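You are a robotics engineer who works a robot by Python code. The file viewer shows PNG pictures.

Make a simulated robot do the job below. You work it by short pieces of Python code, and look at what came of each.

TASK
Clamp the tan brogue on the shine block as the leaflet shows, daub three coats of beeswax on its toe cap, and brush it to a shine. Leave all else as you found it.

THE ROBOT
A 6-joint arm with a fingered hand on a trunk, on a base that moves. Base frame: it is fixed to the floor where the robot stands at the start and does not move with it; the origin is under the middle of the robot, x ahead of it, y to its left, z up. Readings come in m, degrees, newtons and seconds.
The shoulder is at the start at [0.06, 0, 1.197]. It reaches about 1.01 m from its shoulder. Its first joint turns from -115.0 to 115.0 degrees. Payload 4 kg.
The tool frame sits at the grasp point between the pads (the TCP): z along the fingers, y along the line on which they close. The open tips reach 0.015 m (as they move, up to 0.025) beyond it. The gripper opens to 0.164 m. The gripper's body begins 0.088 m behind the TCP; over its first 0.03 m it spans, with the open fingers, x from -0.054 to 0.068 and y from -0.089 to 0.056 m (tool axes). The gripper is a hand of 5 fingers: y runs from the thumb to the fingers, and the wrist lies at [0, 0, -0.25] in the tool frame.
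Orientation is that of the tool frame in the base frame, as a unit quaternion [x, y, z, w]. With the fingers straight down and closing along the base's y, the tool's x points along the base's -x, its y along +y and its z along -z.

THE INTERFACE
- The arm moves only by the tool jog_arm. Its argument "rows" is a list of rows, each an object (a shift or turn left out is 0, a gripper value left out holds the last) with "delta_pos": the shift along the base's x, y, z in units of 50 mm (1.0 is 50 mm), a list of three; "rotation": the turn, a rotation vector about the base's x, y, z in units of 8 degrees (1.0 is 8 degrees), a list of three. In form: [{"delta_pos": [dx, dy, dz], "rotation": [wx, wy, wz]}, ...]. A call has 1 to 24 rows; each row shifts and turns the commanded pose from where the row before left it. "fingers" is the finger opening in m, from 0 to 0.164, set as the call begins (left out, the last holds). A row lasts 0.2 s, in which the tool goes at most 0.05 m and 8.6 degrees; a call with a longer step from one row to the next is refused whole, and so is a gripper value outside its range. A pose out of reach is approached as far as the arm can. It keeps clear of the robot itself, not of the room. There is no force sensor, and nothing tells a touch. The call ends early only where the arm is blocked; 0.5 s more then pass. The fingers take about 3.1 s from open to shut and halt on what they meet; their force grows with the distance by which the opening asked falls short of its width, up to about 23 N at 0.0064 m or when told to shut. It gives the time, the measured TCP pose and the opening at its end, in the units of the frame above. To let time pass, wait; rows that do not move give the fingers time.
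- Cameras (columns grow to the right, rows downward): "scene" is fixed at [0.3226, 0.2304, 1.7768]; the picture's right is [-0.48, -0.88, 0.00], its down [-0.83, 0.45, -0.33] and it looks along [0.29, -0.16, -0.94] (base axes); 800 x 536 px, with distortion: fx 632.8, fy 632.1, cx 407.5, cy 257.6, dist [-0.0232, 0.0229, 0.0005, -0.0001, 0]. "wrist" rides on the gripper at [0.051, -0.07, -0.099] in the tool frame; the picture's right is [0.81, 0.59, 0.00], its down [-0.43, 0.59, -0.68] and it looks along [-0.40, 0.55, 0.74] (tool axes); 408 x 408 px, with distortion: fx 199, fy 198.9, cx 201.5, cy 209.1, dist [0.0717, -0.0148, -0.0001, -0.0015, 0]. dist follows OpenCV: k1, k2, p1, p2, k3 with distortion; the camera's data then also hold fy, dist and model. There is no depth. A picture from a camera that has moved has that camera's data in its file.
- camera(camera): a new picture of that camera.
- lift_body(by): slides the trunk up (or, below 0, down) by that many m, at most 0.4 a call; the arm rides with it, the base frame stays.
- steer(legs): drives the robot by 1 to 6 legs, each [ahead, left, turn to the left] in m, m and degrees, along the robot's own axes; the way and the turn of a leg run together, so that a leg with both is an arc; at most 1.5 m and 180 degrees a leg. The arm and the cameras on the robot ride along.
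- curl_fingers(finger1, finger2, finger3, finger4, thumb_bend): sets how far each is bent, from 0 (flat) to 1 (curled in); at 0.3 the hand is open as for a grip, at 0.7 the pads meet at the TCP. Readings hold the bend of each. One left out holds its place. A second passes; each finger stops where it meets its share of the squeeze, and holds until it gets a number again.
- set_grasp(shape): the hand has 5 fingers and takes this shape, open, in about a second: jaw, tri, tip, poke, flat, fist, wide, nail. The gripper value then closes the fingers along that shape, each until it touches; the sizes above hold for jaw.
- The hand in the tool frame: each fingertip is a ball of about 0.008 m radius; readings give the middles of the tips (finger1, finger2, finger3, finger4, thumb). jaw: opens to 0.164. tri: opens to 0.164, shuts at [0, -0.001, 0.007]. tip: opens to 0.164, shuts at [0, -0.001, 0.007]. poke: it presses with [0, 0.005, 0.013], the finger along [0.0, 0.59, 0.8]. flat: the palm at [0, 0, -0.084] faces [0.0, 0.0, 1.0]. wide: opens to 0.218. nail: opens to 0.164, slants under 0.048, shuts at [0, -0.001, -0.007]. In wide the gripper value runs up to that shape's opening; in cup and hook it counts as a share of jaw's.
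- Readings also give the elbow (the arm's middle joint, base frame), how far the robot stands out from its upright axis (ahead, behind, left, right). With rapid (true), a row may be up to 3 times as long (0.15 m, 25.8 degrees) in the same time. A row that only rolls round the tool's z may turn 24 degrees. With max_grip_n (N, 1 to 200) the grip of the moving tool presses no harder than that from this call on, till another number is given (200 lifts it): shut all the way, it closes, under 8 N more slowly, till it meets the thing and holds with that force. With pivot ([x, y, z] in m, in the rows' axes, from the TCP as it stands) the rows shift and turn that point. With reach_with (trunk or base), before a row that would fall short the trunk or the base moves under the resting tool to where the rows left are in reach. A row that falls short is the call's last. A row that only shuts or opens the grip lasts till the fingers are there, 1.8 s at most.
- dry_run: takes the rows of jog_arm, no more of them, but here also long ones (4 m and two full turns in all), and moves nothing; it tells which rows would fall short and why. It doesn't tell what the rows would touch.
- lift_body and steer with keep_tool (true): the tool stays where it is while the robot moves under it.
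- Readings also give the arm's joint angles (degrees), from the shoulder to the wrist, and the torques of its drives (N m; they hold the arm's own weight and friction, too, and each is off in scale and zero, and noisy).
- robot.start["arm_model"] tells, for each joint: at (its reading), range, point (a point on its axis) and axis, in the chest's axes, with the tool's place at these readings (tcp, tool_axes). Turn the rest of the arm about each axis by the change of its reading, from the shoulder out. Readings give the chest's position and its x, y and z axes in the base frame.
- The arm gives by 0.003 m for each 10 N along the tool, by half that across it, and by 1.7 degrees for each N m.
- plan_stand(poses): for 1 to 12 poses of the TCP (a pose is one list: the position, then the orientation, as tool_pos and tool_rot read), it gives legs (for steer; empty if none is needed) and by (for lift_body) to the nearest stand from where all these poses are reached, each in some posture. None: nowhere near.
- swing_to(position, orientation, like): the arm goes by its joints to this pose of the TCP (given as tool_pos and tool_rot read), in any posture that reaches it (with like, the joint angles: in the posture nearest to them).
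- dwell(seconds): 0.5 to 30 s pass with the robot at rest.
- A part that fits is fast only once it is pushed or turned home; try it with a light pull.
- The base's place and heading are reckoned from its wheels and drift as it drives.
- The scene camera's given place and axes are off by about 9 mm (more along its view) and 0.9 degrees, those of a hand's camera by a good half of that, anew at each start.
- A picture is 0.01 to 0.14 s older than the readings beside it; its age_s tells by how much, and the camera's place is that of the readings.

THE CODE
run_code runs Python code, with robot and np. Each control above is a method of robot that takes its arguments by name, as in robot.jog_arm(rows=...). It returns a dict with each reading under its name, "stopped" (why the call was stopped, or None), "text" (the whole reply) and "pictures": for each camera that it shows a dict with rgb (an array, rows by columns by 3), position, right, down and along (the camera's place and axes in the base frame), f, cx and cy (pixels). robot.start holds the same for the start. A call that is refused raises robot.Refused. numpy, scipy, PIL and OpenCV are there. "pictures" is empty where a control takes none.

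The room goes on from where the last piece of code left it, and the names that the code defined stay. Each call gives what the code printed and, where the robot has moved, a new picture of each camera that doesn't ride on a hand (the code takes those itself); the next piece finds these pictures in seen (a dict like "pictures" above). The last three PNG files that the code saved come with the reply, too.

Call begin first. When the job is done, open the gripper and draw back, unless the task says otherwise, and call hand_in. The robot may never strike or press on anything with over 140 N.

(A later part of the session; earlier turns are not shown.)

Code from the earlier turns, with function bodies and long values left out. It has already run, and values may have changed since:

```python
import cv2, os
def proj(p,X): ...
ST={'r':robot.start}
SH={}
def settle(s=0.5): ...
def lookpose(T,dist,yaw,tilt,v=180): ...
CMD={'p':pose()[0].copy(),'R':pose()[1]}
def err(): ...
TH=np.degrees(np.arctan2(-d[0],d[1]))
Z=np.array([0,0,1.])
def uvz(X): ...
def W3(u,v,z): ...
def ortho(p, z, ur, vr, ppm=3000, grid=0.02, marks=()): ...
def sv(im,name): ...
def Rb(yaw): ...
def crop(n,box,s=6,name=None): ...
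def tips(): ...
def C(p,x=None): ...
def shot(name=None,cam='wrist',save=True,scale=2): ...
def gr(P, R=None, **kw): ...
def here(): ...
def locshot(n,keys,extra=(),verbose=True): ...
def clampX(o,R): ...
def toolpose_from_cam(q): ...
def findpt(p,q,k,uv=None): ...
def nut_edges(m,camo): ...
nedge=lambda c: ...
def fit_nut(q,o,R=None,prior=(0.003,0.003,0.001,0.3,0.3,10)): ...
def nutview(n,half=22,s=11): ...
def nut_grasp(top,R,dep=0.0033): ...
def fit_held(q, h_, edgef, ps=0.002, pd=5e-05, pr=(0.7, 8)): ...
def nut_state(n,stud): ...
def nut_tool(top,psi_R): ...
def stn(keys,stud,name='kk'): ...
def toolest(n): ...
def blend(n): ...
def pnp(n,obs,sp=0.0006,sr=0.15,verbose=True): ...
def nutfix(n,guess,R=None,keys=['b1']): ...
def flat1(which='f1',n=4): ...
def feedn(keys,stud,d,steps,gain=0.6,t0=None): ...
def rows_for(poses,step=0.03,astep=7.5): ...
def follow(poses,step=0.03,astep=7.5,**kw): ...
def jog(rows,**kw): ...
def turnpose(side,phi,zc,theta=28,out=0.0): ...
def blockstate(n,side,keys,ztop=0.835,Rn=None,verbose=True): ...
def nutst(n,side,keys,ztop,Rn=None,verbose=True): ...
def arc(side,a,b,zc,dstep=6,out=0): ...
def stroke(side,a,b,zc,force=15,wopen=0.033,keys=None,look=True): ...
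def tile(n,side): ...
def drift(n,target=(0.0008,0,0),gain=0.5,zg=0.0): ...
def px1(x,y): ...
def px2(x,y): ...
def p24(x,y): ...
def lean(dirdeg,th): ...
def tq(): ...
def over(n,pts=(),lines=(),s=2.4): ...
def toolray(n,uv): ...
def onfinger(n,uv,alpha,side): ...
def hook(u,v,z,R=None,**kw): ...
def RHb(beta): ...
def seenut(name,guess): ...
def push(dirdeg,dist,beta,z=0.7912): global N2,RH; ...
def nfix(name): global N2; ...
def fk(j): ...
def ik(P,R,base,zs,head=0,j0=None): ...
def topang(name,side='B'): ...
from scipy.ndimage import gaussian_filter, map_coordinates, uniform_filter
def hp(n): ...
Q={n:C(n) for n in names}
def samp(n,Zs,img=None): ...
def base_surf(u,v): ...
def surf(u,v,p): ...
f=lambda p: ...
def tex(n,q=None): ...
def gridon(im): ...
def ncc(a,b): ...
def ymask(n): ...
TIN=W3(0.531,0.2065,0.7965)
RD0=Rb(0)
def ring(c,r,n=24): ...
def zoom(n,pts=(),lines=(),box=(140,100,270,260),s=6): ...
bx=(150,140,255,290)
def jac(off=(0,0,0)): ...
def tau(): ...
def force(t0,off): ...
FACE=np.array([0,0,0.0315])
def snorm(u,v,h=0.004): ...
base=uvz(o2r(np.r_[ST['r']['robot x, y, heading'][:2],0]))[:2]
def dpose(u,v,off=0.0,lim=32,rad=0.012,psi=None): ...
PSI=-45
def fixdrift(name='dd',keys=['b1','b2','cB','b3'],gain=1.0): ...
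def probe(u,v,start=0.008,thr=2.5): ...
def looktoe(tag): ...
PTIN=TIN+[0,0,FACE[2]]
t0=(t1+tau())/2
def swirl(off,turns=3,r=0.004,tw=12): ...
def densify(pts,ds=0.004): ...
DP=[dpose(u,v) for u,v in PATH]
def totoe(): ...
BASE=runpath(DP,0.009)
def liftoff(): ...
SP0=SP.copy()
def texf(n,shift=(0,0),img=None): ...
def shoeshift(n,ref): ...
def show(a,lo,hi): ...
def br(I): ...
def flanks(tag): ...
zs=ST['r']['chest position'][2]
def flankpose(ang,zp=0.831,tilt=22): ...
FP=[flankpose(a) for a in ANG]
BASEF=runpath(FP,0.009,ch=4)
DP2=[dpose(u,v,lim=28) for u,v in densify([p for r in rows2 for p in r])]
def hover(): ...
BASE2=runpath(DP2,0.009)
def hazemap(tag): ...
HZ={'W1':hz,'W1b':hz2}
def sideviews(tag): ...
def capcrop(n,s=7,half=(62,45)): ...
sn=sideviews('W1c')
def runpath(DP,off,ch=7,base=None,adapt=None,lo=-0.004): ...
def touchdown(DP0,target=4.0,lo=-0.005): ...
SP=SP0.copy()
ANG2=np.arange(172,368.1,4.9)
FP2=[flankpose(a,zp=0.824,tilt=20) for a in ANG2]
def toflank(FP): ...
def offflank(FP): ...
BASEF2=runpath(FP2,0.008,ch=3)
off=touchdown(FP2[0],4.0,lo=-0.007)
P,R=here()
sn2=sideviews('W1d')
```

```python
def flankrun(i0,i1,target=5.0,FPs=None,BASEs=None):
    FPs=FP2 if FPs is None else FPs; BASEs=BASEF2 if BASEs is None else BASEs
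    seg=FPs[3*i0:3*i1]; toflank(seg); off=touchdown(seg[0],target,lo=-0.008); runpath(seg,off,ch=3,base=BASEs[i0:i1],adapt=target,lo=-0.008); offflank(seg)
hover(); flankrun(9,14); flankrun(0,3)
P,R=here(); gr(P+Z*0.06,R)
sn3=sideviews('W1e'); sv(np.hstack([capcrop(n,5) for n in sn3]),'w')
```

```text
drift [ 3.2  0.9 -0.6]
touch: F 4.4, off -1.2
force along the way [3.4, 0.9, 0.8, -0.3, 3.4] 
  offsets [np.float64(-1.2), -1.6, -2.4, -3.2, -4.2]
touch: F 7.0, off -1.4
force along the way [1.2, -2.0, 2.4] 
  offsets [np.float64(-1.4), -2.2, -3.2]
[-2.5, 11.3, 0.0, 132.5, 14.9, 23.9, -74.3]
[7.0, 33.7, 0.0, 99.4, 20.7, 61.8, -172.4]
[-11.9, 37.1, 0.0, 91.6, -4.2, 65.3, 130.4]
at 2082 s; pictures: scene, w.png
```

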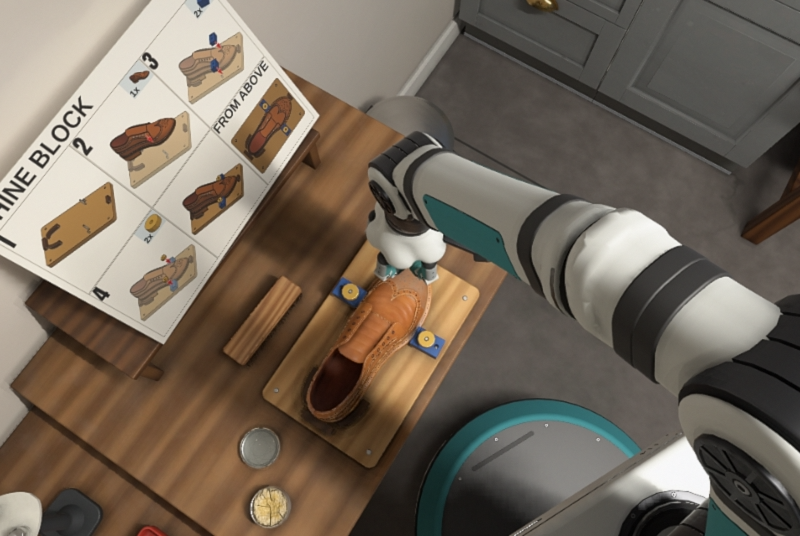

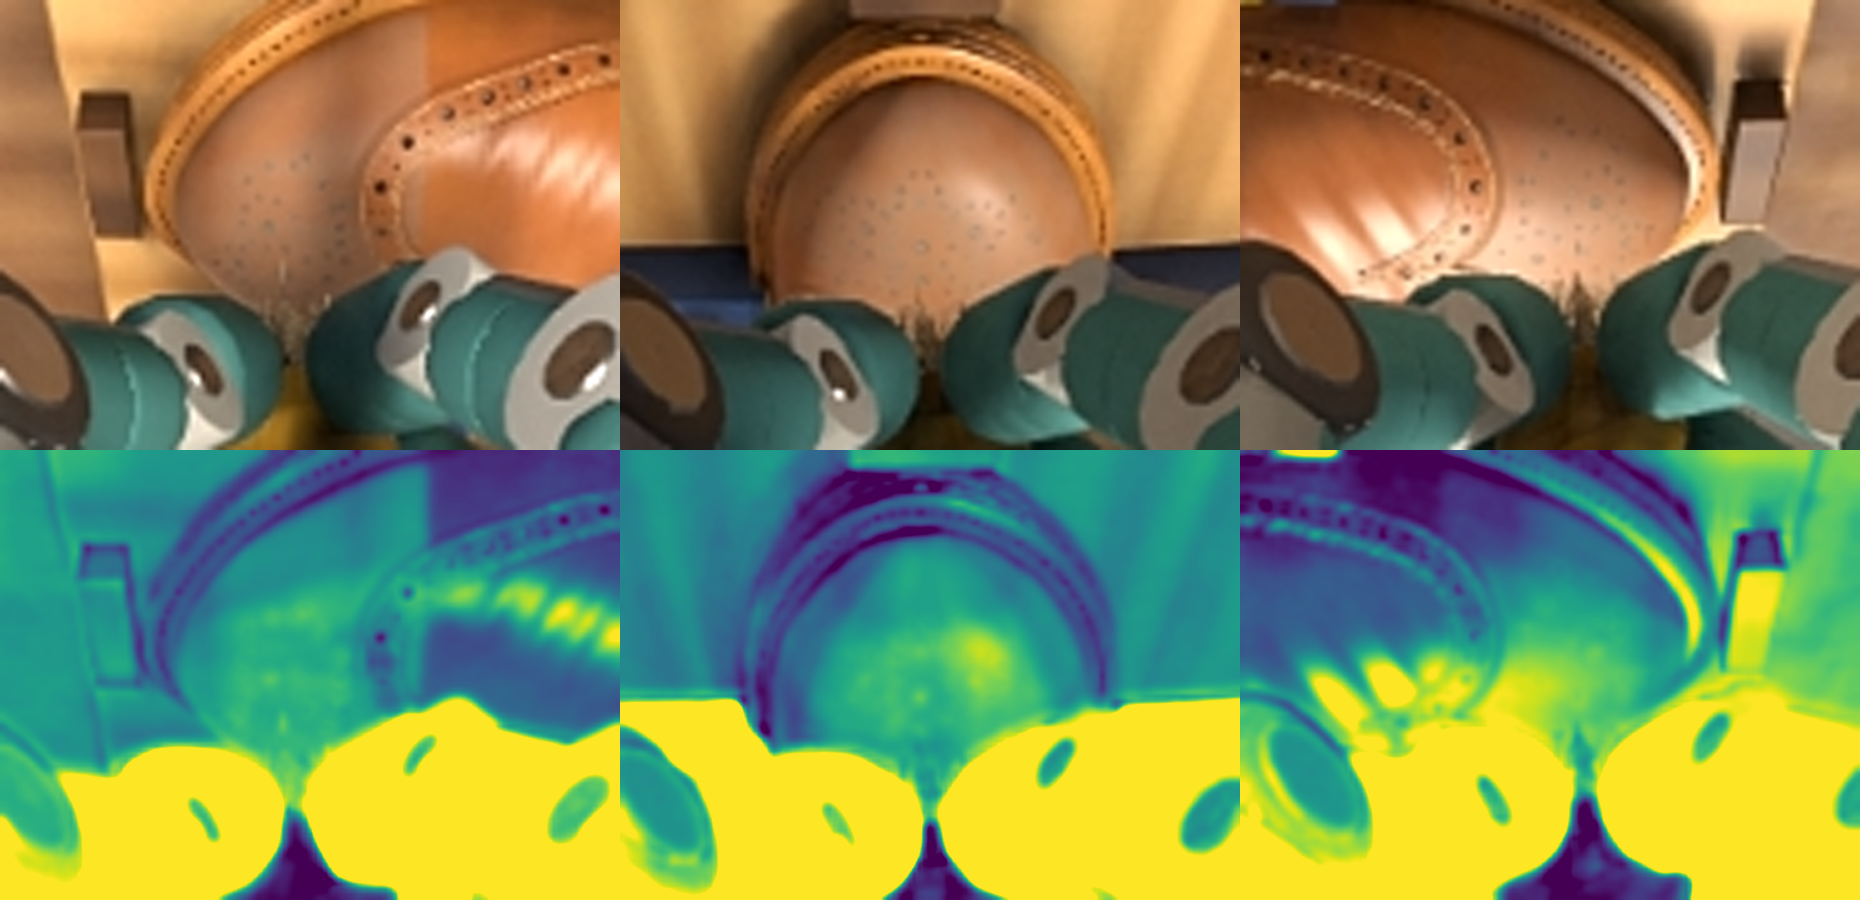

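```python
def baseline(BASEs,ch,N):
    idx=[min(ch*(k+1)-1,N-1) for k in range(len(BASEs))]; B=np.array(BASEs); out=[]
    for c in range(5):
        pf=np.polyfit(idx,B[:,c],5); out.append(np.polyval(pf,np.clip(np.arange(N),1,N-1)))
    return np.array(out).T
BF2=baseline(BASEF2,3,len(FP2))
OFFMAP={}
def rub(FPs,BF,idxs,off,target=4.5,lo=-0.009,key=None):
    log=[]; cur=idxs[0]
    for i in idxs[1:]:
        st=1 if i>cur else -1; seg=[FPs[k] for k in range(cur+st,i+st,st)] if i!=cur else [FPs[i]]
        if key is not None and (key,i) in OFFMAP: off=OFFMAP[key,i]
        r=follow([(P+n*off,R) for P,R,n in seg],step=0.007,astep=5); cur=i
        if r['stopped']: print('STOPPED',r['stopped']); break
        Fn=float(force(BF[i],FACE)@uvz(FPs[i][2])); log.append((i,round(off*1000,1),round(Fn,1)))
        off=float(np.clip(off+np.clip((Fn-target)/3000*0.8,-0.0013,0.002),lo,0.003))
        if key is not None: OFFMAP[key,i]=off
    print(log); return off
hover(); seg=FP2[40:27:-1]; toflank(seg); off=touchdown(seg[0],4.5,lo=-0.008)
rub(FP2,BF2,[40,38,36,34,32,30,32,34,36,38,40,38,36,34,32,34,36,38,40],off,key='far'); offflank(FP2)
P,R=here(); gr(P+Z*0.06,R)
def farview(n):
    gr(W3(0.54,-0.185,0.96),Rb(-144)); R=lean(0,14)*Rb(-234); P=W3(0.56,-0.185,0.955); gr(P+R.apply([0,0,-1])*[1,1,0]*0.12-Z*0.02,R,step=0.03); settle(0.8); shot(n,save=False); Q[n]=locshot(n,['b1','b2','cB','cA'],verbose=False)
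    gr(W3(0.54,-0.185,0.96),Rb(-144)); gr(W3(0.54,-0.185,0.96),Rb(PSI))
farview('W1f_s2'); sv(np.hstack([capcrop(n,5) for n in ('W1c_s2','W1e_s2','W1f_s2')]),'w')
```

```text
drift [ 0.7  0.6 -0.3]
touch: F 3.3, off -3.9
[(38, np.float64(-3.9), 0.2), (36, -5.0, 3.3), (34, -5.4, 4.1), (32, -5.5, 3.3), (30, -5.8, 5.2), (32, -5.8, 5.1), (34, -5.5, 4.0), (36, -5.4, 2.8), (38, -5.0, 2.9), (40, -5.5, 7.4), (38, -5.5, 4.8), (36, -5.8, 3.5), (34, -5.6, 4.0), (32, -5.6, 5.0), (34, -5.8, 4.7), (36, -6.1, 3.7), (38, -5.4, 4.0), (40, -4.7, 3.2)]
at 2137 s; pictures: scene, w.png
```

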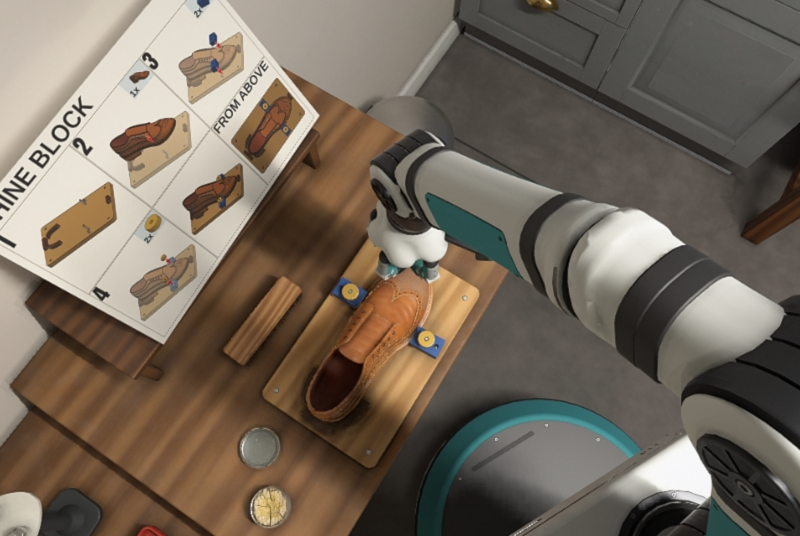

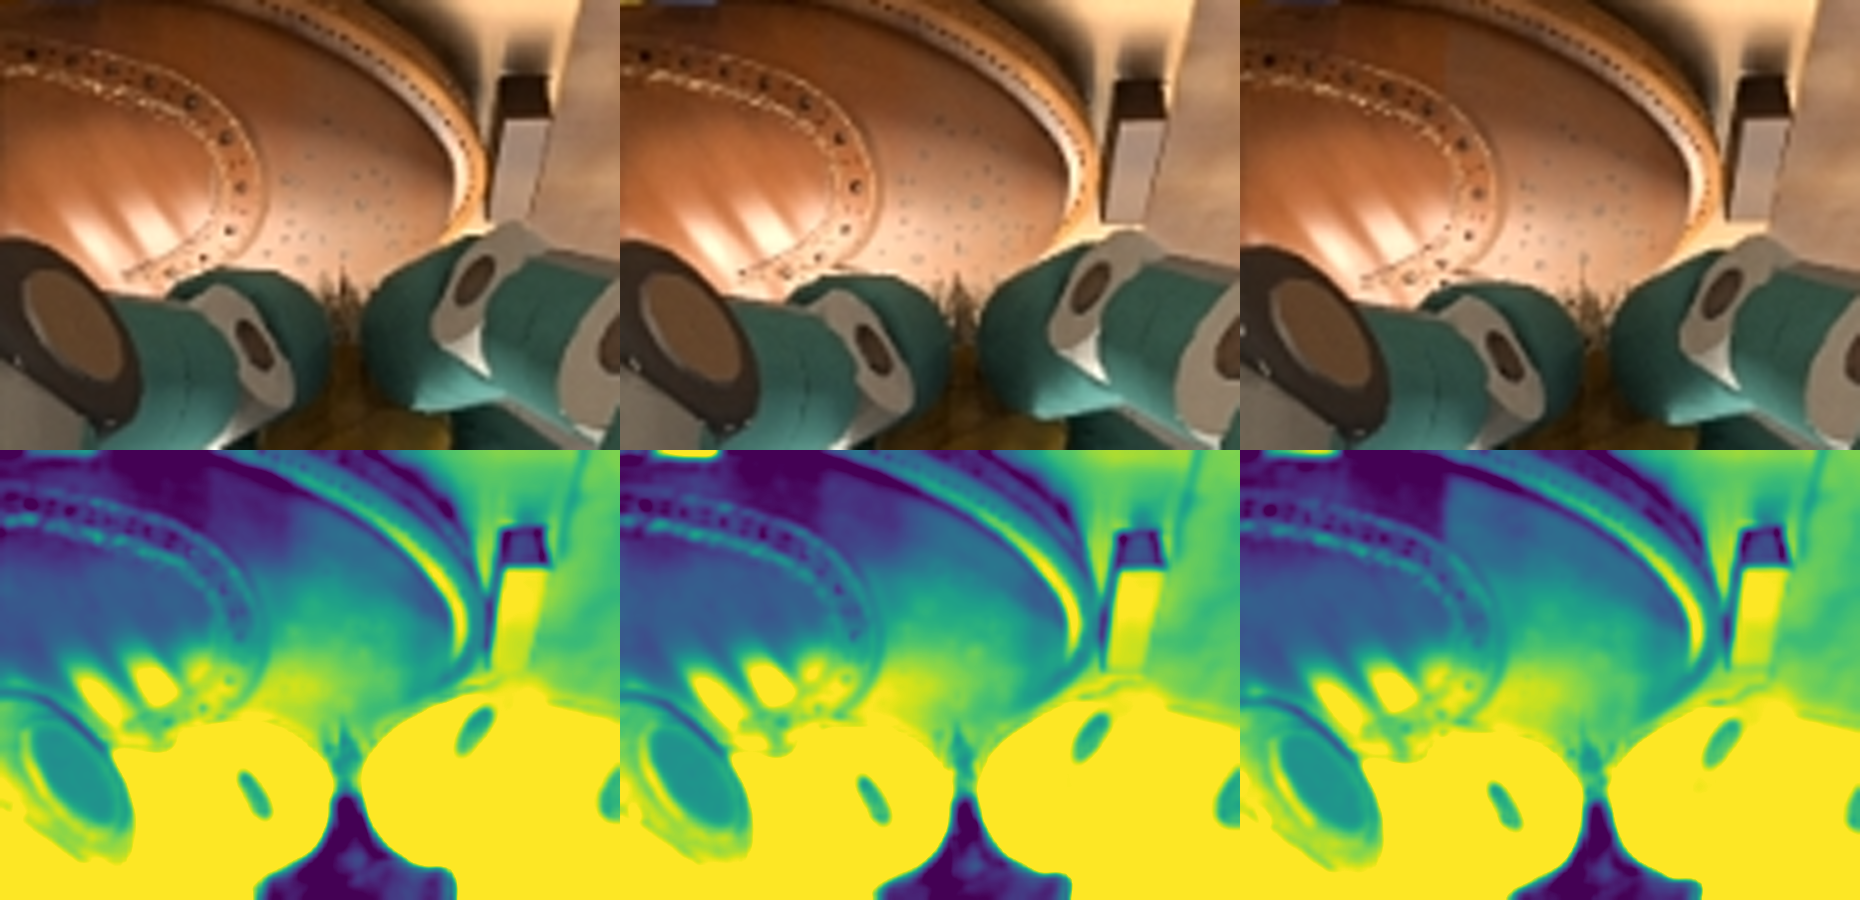

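```python
def dip(name):
    global t0
    gr(W3(0.54,-0.12,0.98),Rb(-20)); gr(W3(0.54,0.05,0.98),Rb(0),step=0.035); gr(PTIN+W3(0,0,0.13),RD0,step=0.03); gr(PTIN+W3(0,0,0.04),RD0,step=0.02); settle(1.5)
    gr(PTIN+W3(0,0,0.014),RD0,step=0.01); t1=tau(); e1=err()[0]; gr(PTIN+W3(0,0,0.009),RD0,step=0.005); t0=(t1+tau())/2; e=(e1+err()[0])/2; print('err',e.round(1))
    CMD['p']=CMD['p']+e/1000*0.7
    off=0.007
    while off>-0.008:
        off-=0.0015; gr(PTIN+W3(0,0,off),RD0,step=0.004); F=force(t0,FACE)
        if F[2]>3.0: break
    print('wax at off %.1f F %.1f'%(off*1000,F[2])); shot(name,save=False)
    swirl(off+(F[2]-5.5)/1900); settle(); print(force(t0,FACE).round(1))
    gr(PTIN+W3(0,0,0.03),RD0,step=0.008); gr(PTIN+W3(0,0,0.08),RD0,step=0.02); settle(); shot(name+'b',save=False)
dip('F5')
sv(np.hstack([zoom(n,lines=[ring(TIN+[0,0,0.003],0.0275)],box=(140,90,265,290)) for n in ('F5','F5b')]),'w')
```

```text
err [-0.6 -0.7 -0.1]
wax at off 1.0 F 4.4
[0.4 0.7 3. ] [1.2 2.  1.7]
[ 0.7 -0.8  4.8] [0.  1.6 2.6]
[ 1.1 -1.   4.5]
at 2162 s; pictures: scene, w.png
```

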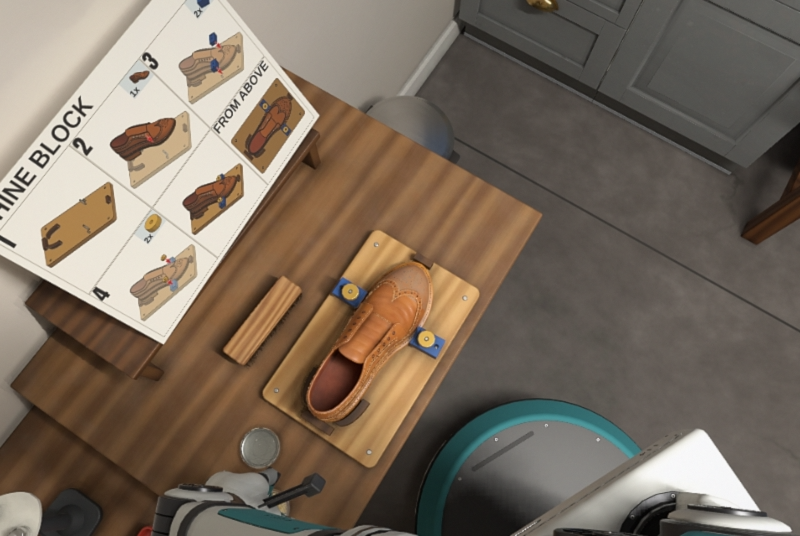

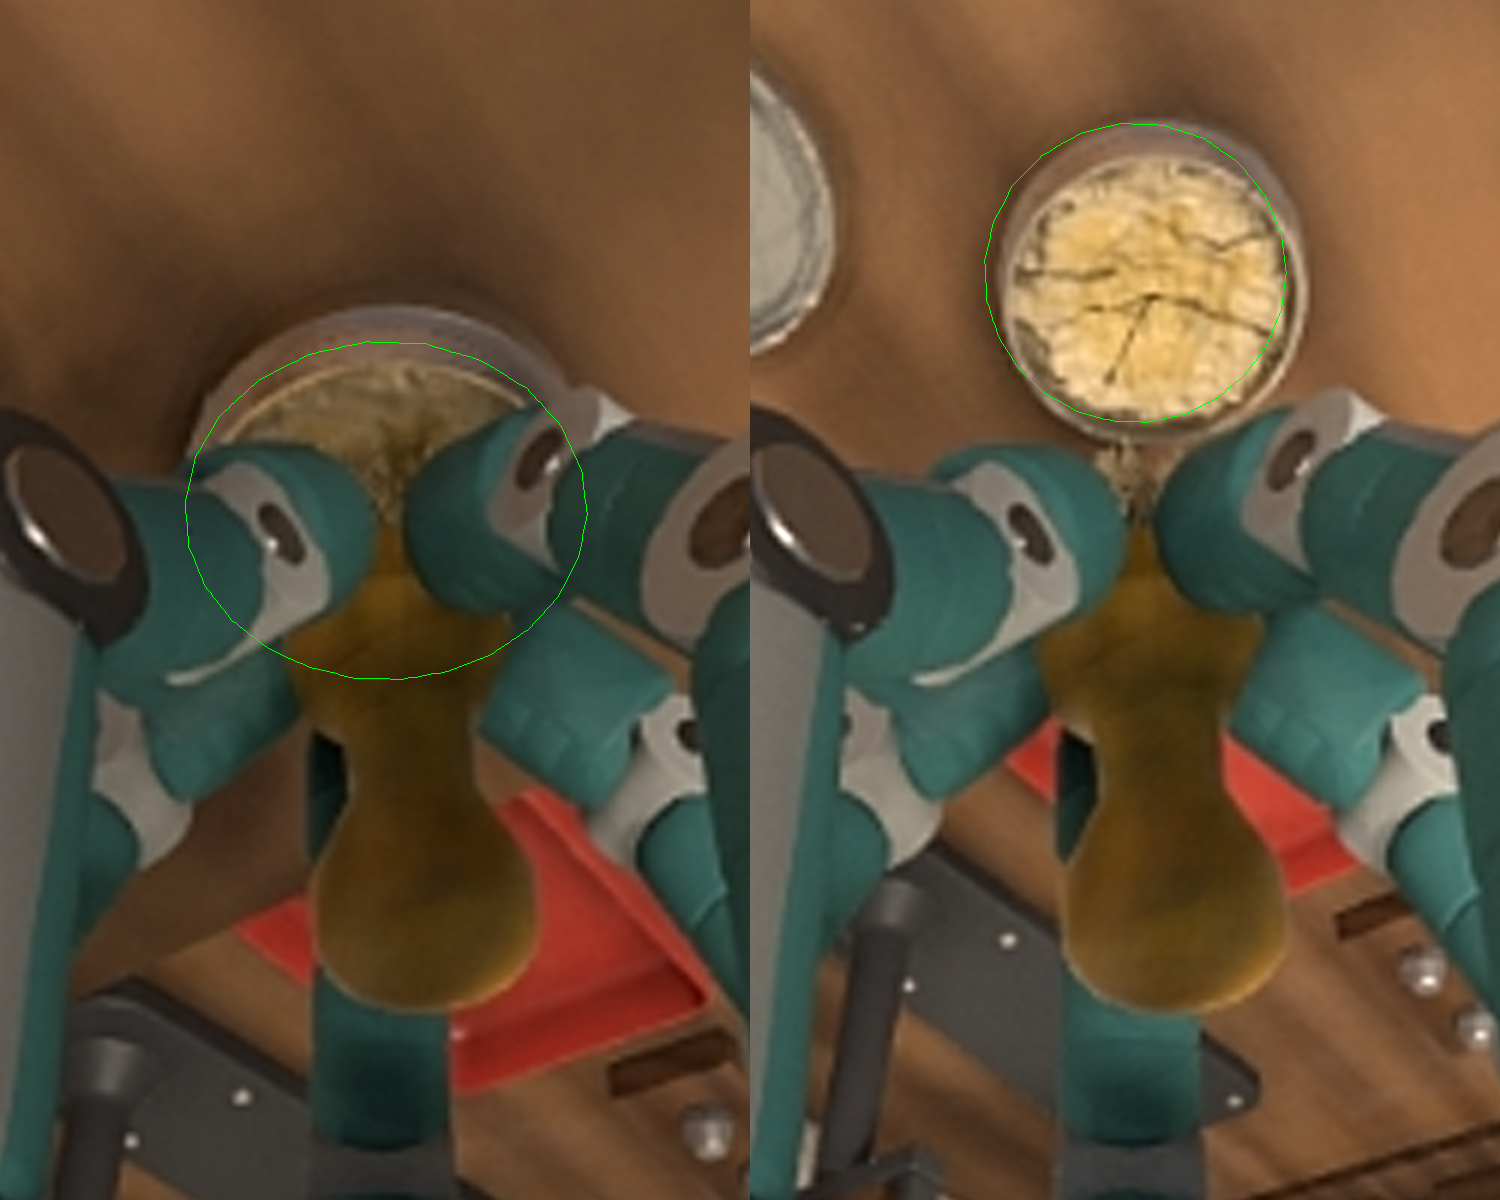

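```python
totoe()
off=touchdown(DP[0],4.5); runpath(DP,off,base=BASE,adapt=4.5); liftoff()
s=hazemap('W2')
sv(np.vstack([np.hstack([show(h_,-0.05,0.45) for h_ in HZ[t]]) for t in ('W1d','W2')]),'hz'); sv(over('W2_1'),'w')
```

```text
drift [0.3 1.  1.2]
touch: F 4.5, off 1.4
force along the way [2.2, 2.7, 2.3, 4.5, 3.8, 4.3, 5.3, 3.8, 3.1, 3.4] 
  offsets [np.float64(1.4), 0.9, 0.6, 0.1, 0.1, -0.0, -0.0, 0.1, -0.0, -0.3]
shoe shift [ 0.8976 -0.0025  0.002 ]
haze top [0.202, 0.193]
at 2206 s; pictures: scene, hz.png, w.png
```

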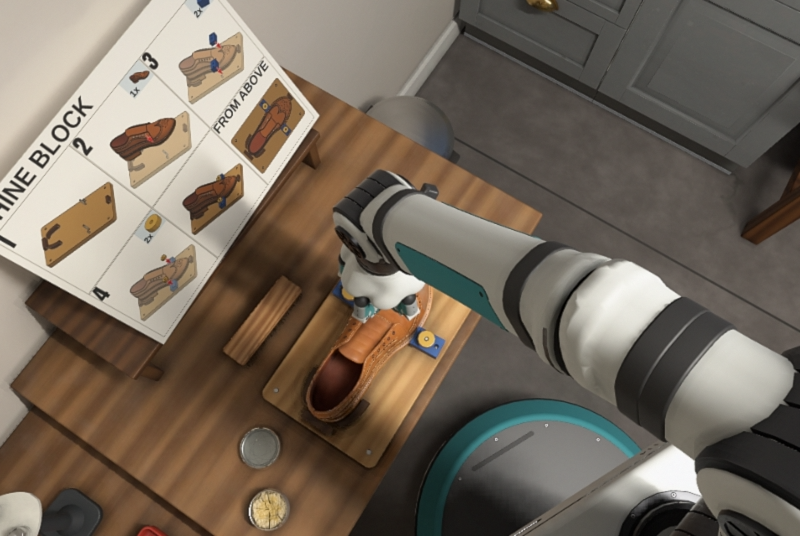

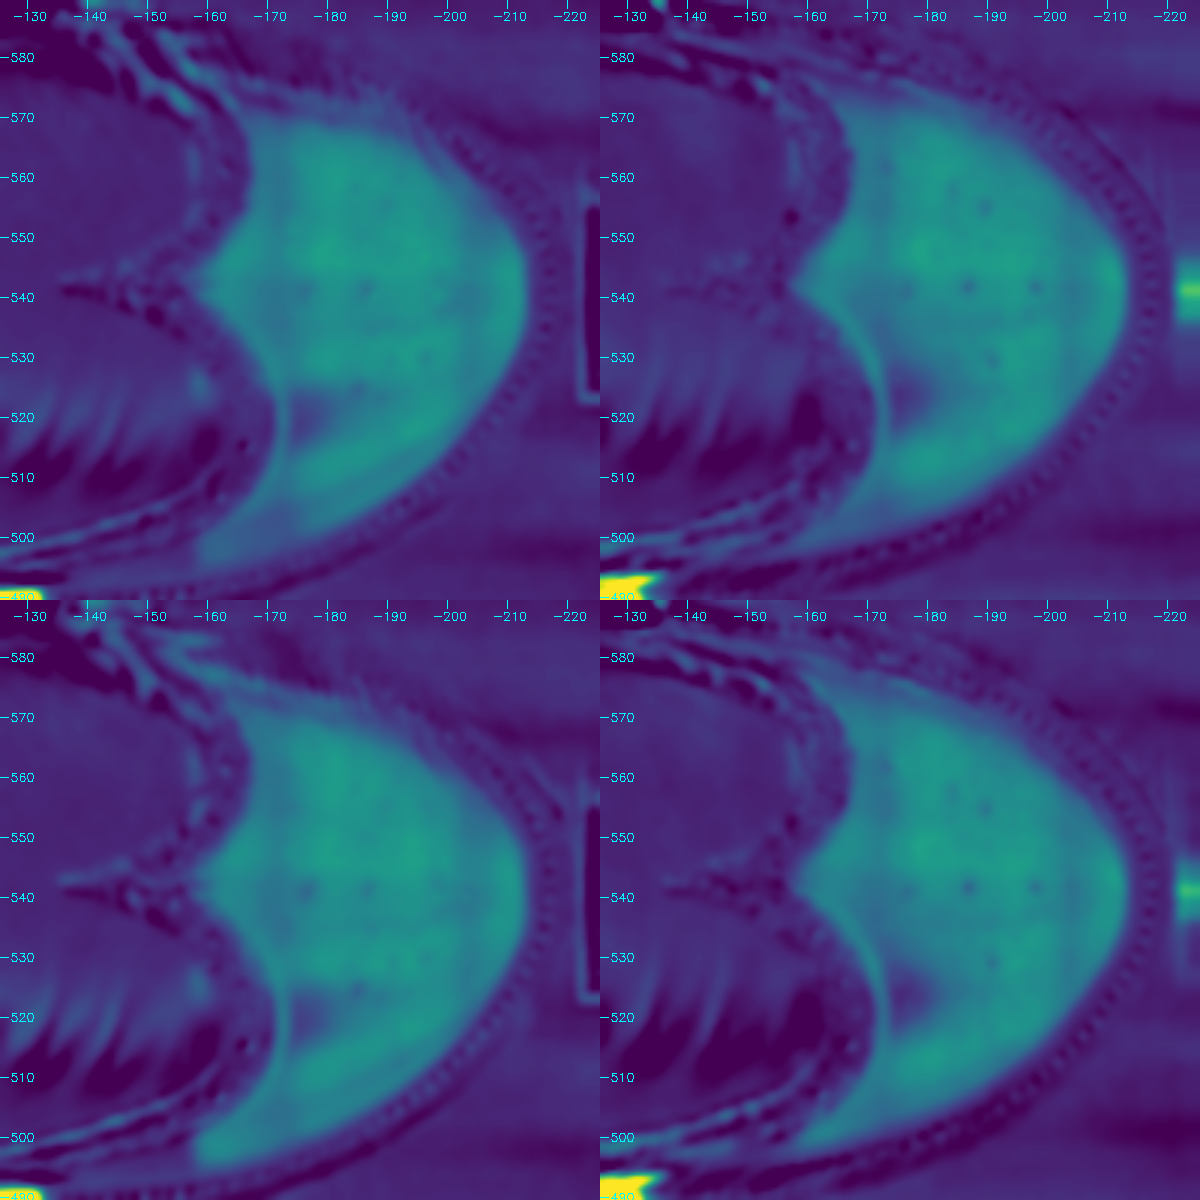

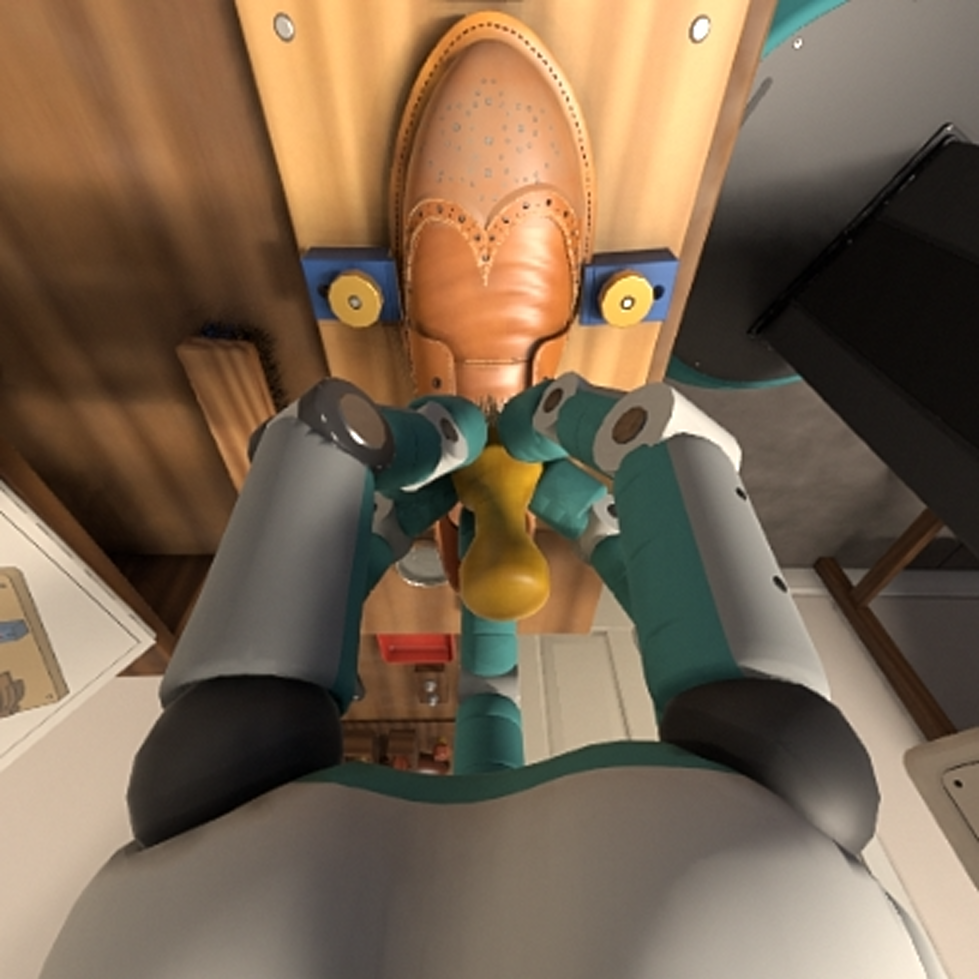

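```python
def cz(n,box=(188,152,222,186),s=11,g=1.6): return np.clip(crop(n,box,s)*g,0,255).astype(np.uint8)
sv(np.vstack([np.hstack([cz(n) for n in ('D9','D11','F1','F3','F4')]),np.hstack([cz(n) for n in ('F5b','W0_0','W1_0','W1d_0','W2_0')])]),'w')
```

```text
at 2206 s; pictures: w.png
```

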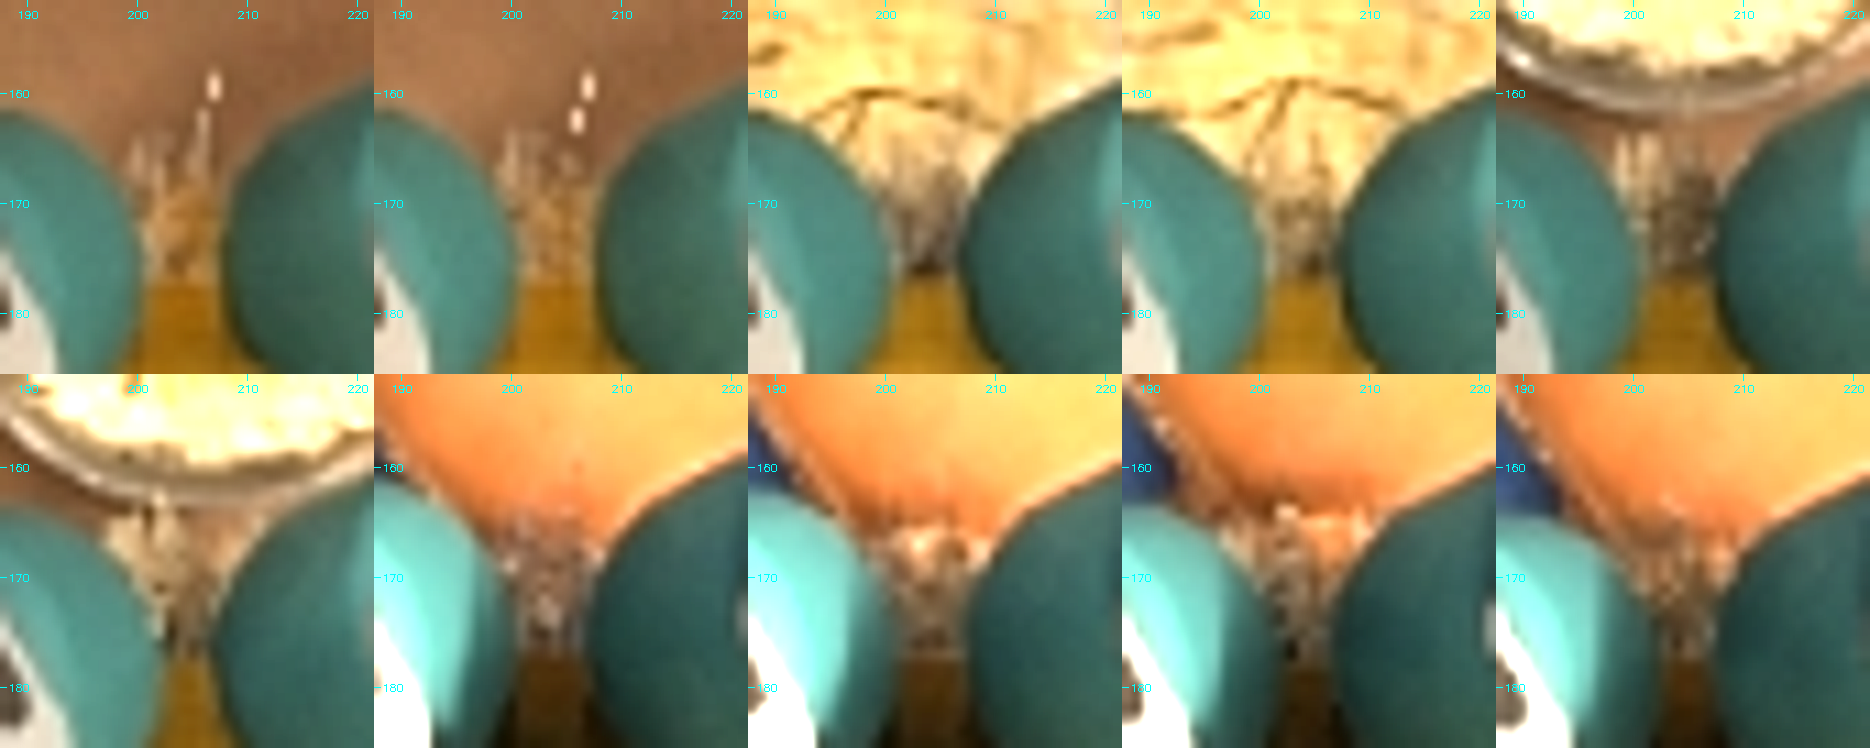

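```python
def tint(n):
    im=SH[n]['rgb'].astype(float); c=im[171:176,202:207].reshape(-1,3).mean(0); w=im[178:183,202:207].reshape(-1,3).mean(0); return '%s rgb %s B/G %.2f G/R %.2f'%(n,c.round(0),c[2]/c[1],c[1]/c[0])
for k in ('_0','_1'):
    for t in ('W0','W1','W1b','W1c','W1d','W2'): print(tint(t+k))
for n in ('W1c_s0','W1d_s0','W1e_s0','W1c_s2','W1d_s2','W1e_s2','W1f_s2','F1','F2','F3','F4','F5','F5b'): print(tint(n))
sv(np.vstack([np.hstack([cz(t+k,s=9,g=2.2) for t in ('W0','W1','W1b','W1c','W1d','W2')]) for k in ('_0','_1')]),'w')
```

```text
W0_0 rgb [75. 60. 47.] B/G 0.78 G/R 0.81
W1_0 rgb [73. 59. 42.] B/G 0.71 G/R 0.81
W1b_0 rgb [61. 49. 34.] B/G 0.70 G/R 0.80
W1c_0 rgb [71. 56. 38.] B/G 0.68 G/R 0.79
W1d_0 rgb [65. 55. 41.] B/G 0.74 G/R 0.85
W2_0 rgb [62. 50. 33.] B/G 0.66 G/R 0.80
W0_1 rgb [78. 63. 47.] B/G 0.74 G/R 0.81
W1_1 rgb [75. 61. 41.] B/G 0.68 G/R 0.81
W1b_1 rgb [81. 68. 48.] B/G 0.70 G/R 0.84
W1c_1 rgb [75. 61. 40.] B/G 0.66 G/R 0.81
W1d_1 rgb [79. 68. 49.] B/G 0.72 G/R 0.86
W2_1 rgb [76. 65. 45.] B/G 0.70 G/R 0.85
W1c_s0 rgb [64. 53. 36.] B/G 0.68 G/R 0.82
W1d_s0 rgb [80. 65. 44.] B/G 0.69 G/R 0.81
W1e_s0 rgb [79. 67. 48.] B/G 0.72 G/R 0.85
W1c_s2 rgb [71. 55. 35.] B/G 0.63 G/R 0.77
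W1d_s2 rgb [78. 61. 41.] B/G 0.67 G/R 0.78
W1e_s2 rgb [79. 62. 42.] B/G 0.68 G/R 0.79
W1f_s2 rgb [87. 68. 45.] B/G 0.66 G/R 0.79
F1 rgb [72. 60. 45.] B/G 0.74 G/R 0.84
F2 rgb [96. 77. 44.] B/G 0.57 G/R 0.80
F3 rgb [89. 73. 46.] B/G 0.64 G/R 0.82
F4 rgb [64. 52. 35.] B/G 0.66 G/R 0.82
F5 rgb [77. 64. 38.] B/G 0.60 G/R 0.83
F5b rgb [80. 67. 46.] B/G 0.68 G/R 0.83
at 2206 s; pictures: w.png
```

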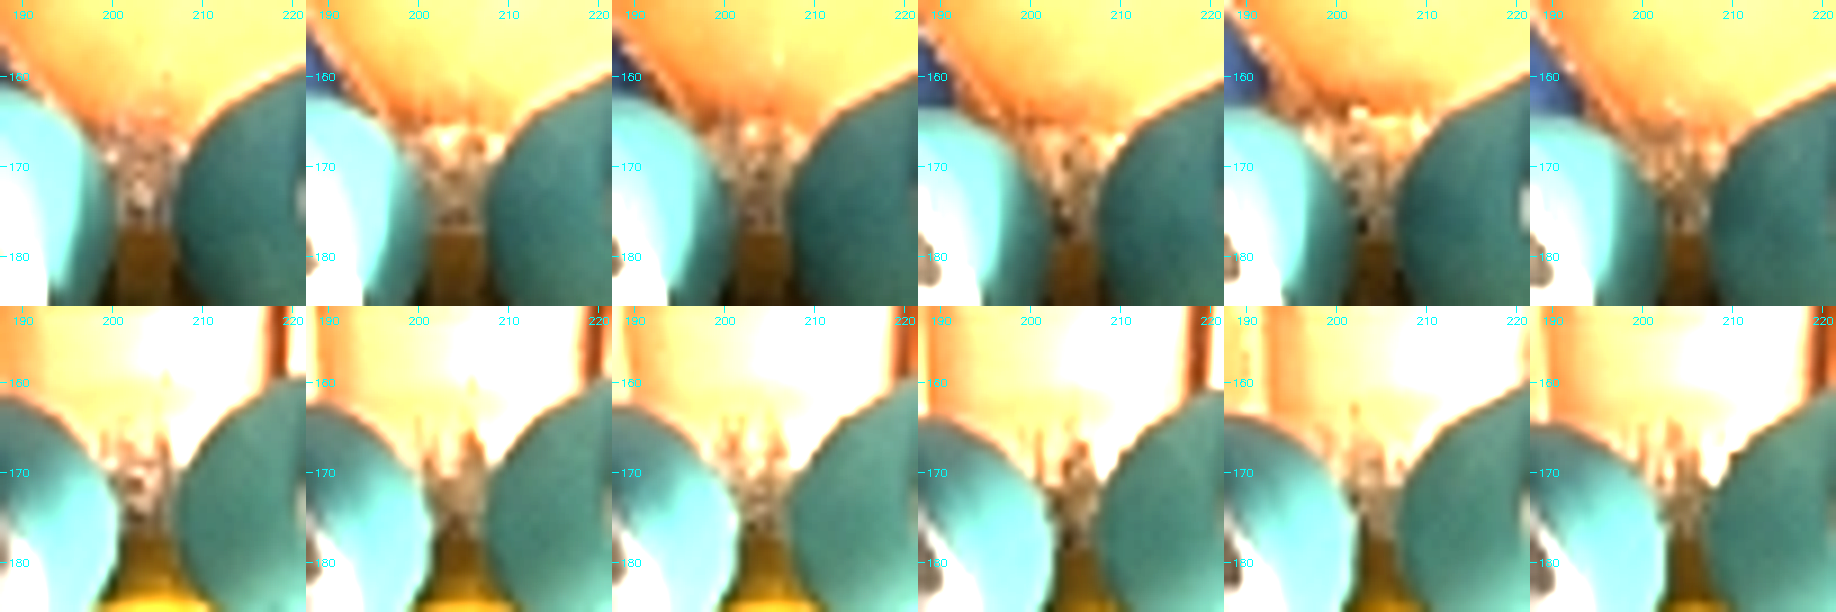

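```python
def rub(FPs,BF,idxs,off,target=4.5,lo=-0.009,key=None):
    log=[]; cur=idxs[0]
    for i in idxs[1:]:
        st=1 if i>cur else -1; seg=[FPs[k] for k in range(cur+st,i+st,st)] if i!=cur else [FPs[i]]
        if key is not None and (key,i) in OFFMAP: off=OFFMAP[key,i]
        r=follow([(P+n*off,R) for P,R,n in seg],step=0.007,astep=5); cur=i
        if r['stopped']: print('STOPPED',r['stopped']); break
        Fn=float(force(BF[i],FACE)@uvz(FPs[i][2])); log.append('%d:%.1f/%.1f'%(i,off*1000,Fn))
        off=float(np.clip(off+np.clip((Fn-target)/3000*0.8,-0.0013,0.002),lo,0.003))
        if key is not None: OFFMAP[key,i]=off
    print(' '.join(log)); return off
BF1=baseline(BASEF,4,len(FP))
def coat_rest(tag):
    hover(); off=touchdown(DP2[0],4.5); runpath(DP2,off,base=BASE2,adapt=5.0)
    P,R=here(); gr(P-R.apply([0,0,0.012]),R,step=0.006); P,R,n=dpose(0.53,-0.18,0.025); gr(P,R,step=0.01,astep=5)
    toflank(FP); off=touchdown(FP[0],4.0,lo=-0.008); rub(FP,BF1,list(range(0,37,2))+list(range(34,-1,-2)),off,key='up'+tag)
    offflank(FP[::-1])
    toflank(FP2); off=touchdown(FP2[0],4.0,lo=-0.008)
    rub(FP2,BF2,[0,2,4,6,8,10,8,6,4,2,0,2,4,6,4,2,0]+list(range(2,41,2))+[38,36,34,32,30,32,34,36,38,40,38,36,34,36,38,40],off,key='low'+tag); offflank(FP2)
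    P,R=here(); gr(P+Z*0.06,R)
coat_rest('2'); shot('G2',save=False); print(ST['r']['bend'])
s=hazemap('W2b'); sv(np.hstack([show(h_,-0.05,0.45) for h_ in HZ['W2b']]),'hz'); sv(over('W2b_1'),'w')
```

```text
drift [ 0.2 -0.5  1.2]
touch: F 4.3, off 0.1
force along the way [7.7, 7.5, 3.7, 3.0, 3.2, 4.9, 4.7, 5.2, 5.1, 2.4, 7.4, 6.1] 
  offsets [np.float64(0.1), 0.7, 1.2, 0.9, 0.5, 0.1, 0.1, 0.0, 0.1, 0.1, -0.4, 0.1]
touch: F 4.6, off -1.9
2:-1.9/3.6 4:-2.2/3.5 6:-2.4/6.4 8:-1.9/6.3 10:-1.5/7.4 12:-0.7/4.3 14:-0.7/5.5 16:-0.5/9.5 18:0.9/3.4 20:0.6/5.1 22:0.8/8.3 24:1.8/5.9 26:2.1/6.2 28:2.6/4.3 30:2.5/0.7 32:1.5/1.5 34:0.7/3.3 36:0.4/3.2 34:0.4/2.9 32:0.7/2.2 30:1.5/3.6 28:2.5/1.1 26:2.6/1.4 24:2.1/4.5 22:1.8/2.0 20:0.8/3.8 18:0.6/3.9 16:0.9/4.8 14:-0.5/5.8 12:-0.7/7.6 10:-0.7/5.9 8:-1.5/6.6 6:-1.9/6.4 4:-2.4/3.7 2:-2.2/0.6 0:-3.2/4.7
touch: F 3.7, off -2.3
2:-2.3/1.4 4:-3.1/1.4 6:-4.0/1.7 8:-4.7/7.3 10:-4.0/5.1 8:-4.0/5.5 6:-4.7/3.5 4:-4.0/0.4 2:-3.1/3.5 0:-3.4/7.3 2:-3.4/3.1 4:-5.1/5.9 6:-5.0/4.7 4:-4.7/2.5 2:-3.8/0.1 0:-2.6/3.1 2:-5.0/5.5 4:-5.2/3.6 6:-4.9/3.0 8:-3.7/2.9 10:-3.8/5.2 12:-3.6/6.1 14:-3.2/8.6 16:-2.1/6.4 18:-1.6/6.7 20:-1.0/6.0 22:-0.6/5.0 24:-0.5/6.5 26:0.0/6.8 28:0.7/2.5 30:0.1/3.4 32:-0.2/1.1 34:-1.1/0.4 36:-2.2/0.4 38:-3.3/1.2 40:-4.2/5.4 38:-4.2/4.1 36:-3.3/2.5 34:-2.2/2.8 32:-1.1/2.7 30:-0.2/1.0 32:-1.5/0.6 34:-2.6/0.2 36:-3.8/1.8 38:-4.3/1.9 40:-3.9/5.6 38:-5.0/7.5 36:-4.5/5.9 34:-3.8/3.6 36:-4.1/4.4 38:-4.2/2.7 40:-3.6/4.1
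[0.66, 0.66, 0.66, 0.66, 0.65]
shoe shift [ 0.9077 -0.0025  0.002 ]
haze top [0.203, 0.194]
at 2370 s; pictures: scene, hz.png, w.png
```

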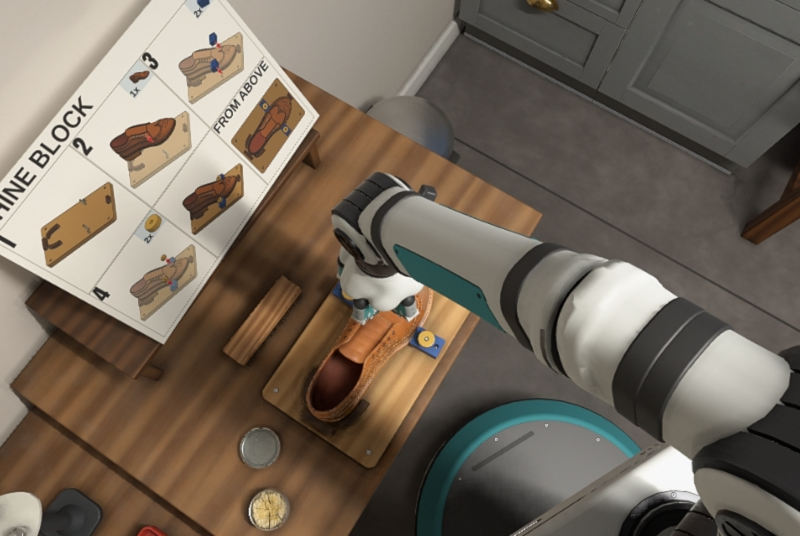

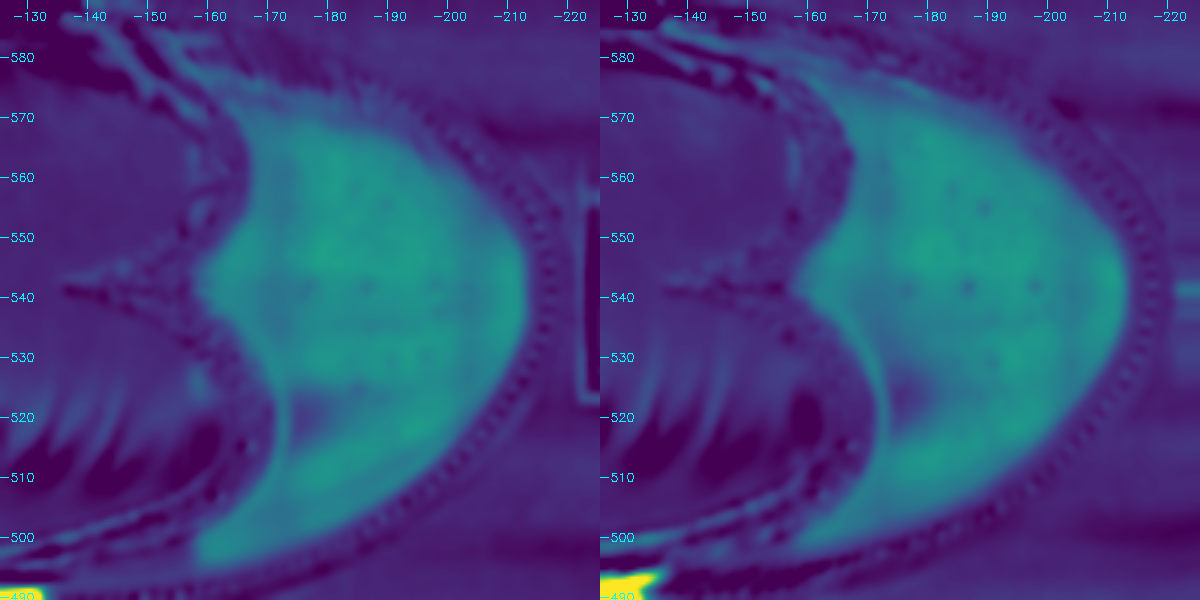

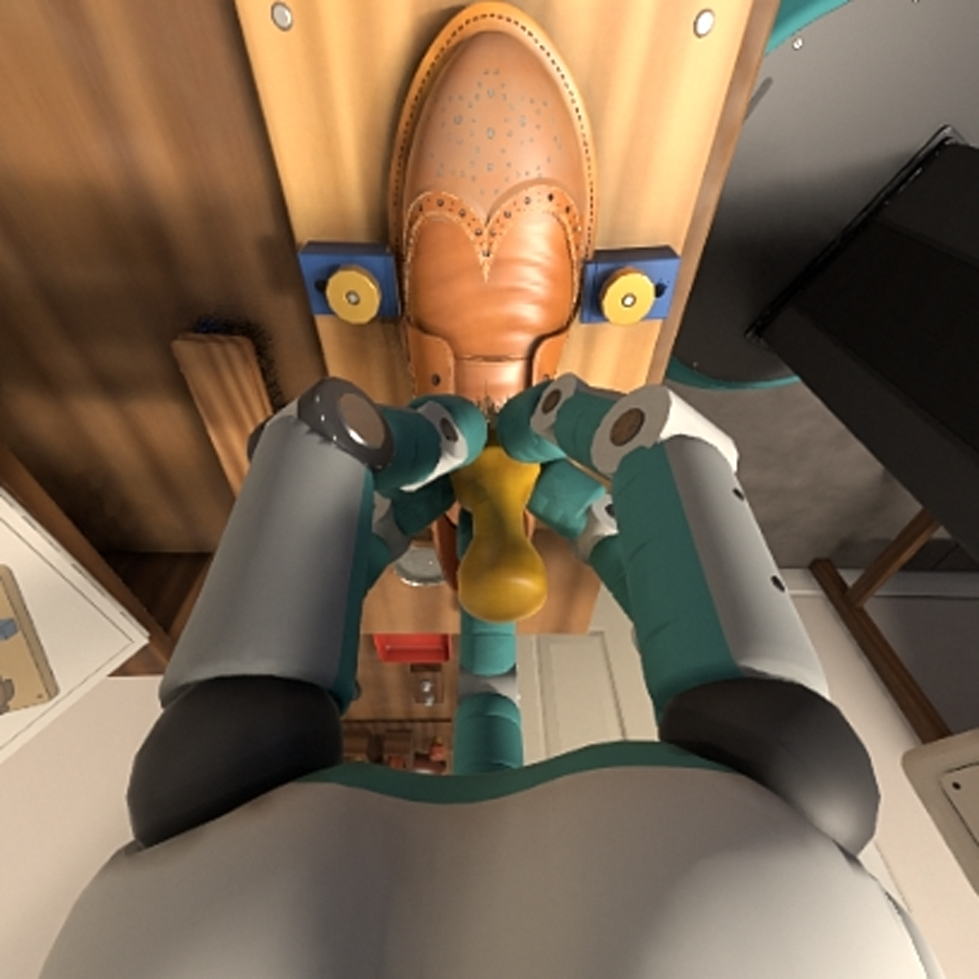

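```python
def farrub(tag):
    hover(); seg=FP2[36:27:-1]; toflank(seg); off=touchdown(seg[0],4.5,lo=-0.008)
    rub(FP2,BF2,[36,34,32,30,28,30,32,34,36,38,40,38,36,34,32,34,36,38,40],off,key='far'+tag); offflank(FP2); P,R=here(); gr(P+Z*0.06,R)
farrub('2')
gr(W3(0.54,-0.12,0.98),Rb(-20)); gr(W3(0.54,0.05,0.98),Rb(0),step=0.035); gr(PTIN+W3(0,0,0.13),RD0,step=0.03); gr(PTIN+W3(0,0,0.085),RD0,step=0.02); settle(1.5); shot('F6',save=False)
def tinpos(n,ref='D2'):
    f=lambda I:(lambda g: gaussian_filter(g,1)-gaussian_filter(g,6))(I[...,1].astype(float))
    a=f(ortho(C(ref),0.797,(0.511,0.551),(0.1865,0.2265),2000,None)); b=f(ortho(C(n),0.797,(0.496,0.566),(0.1715,0.2415),2000,None)); best=None
    for ang in range(-30,31,3):
        M=cv2.getRotationMatrix2D((a.shape[1]/2,a.shape[0]/2),ang,1); ar=cv2.warpAffine(a,M,a.shape[::-1])[12:-12,12:-12]
        res=cv2.matchTemplate(b.astype(np.float32),ar.astype(np.float32),cv2.TM_CCOEFF_NORMED); y,x=np.unravel_index(res.argmax(),res.shape)
        if best is None or res.max()>best[0]: best=(float(res.max()),ang,-(y-42)/2000,-(x-42)/2000)
    return best
for n in ('F4','F5b','F6'): print(n,np.round(tinpos(n),4))
```

```text
drift [ 0.1 -1.5 -0.5]
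touch: F 5.6, off -5.4
34:-5.4/7.7 32:-4.5/5.8 30:-4.2/6.8 28:-3.5/6.5 30:-3.5/6.0 32:-4.2/6.5 34:-4.5/3.1 36:-4.9/2.0 38:-5.6/3.5 40:-5.8/6.2 38:-5.8/4.1 36:-5.6/4.0 34:-4.9/3.8 32:-3.6/3.6 34:-5.1/3.7 36:-5.7/5.7 38:-5.9/5.7 40:-5.4/6.5
F4 [ 0.8969 -6.      0.0005  0.001 ]
F5b [ 0.9156 -3.      0.      0.0055]
F6 [ 0.915 -3.     0.001  0.006]
at 2427 s; pictures: scene
```

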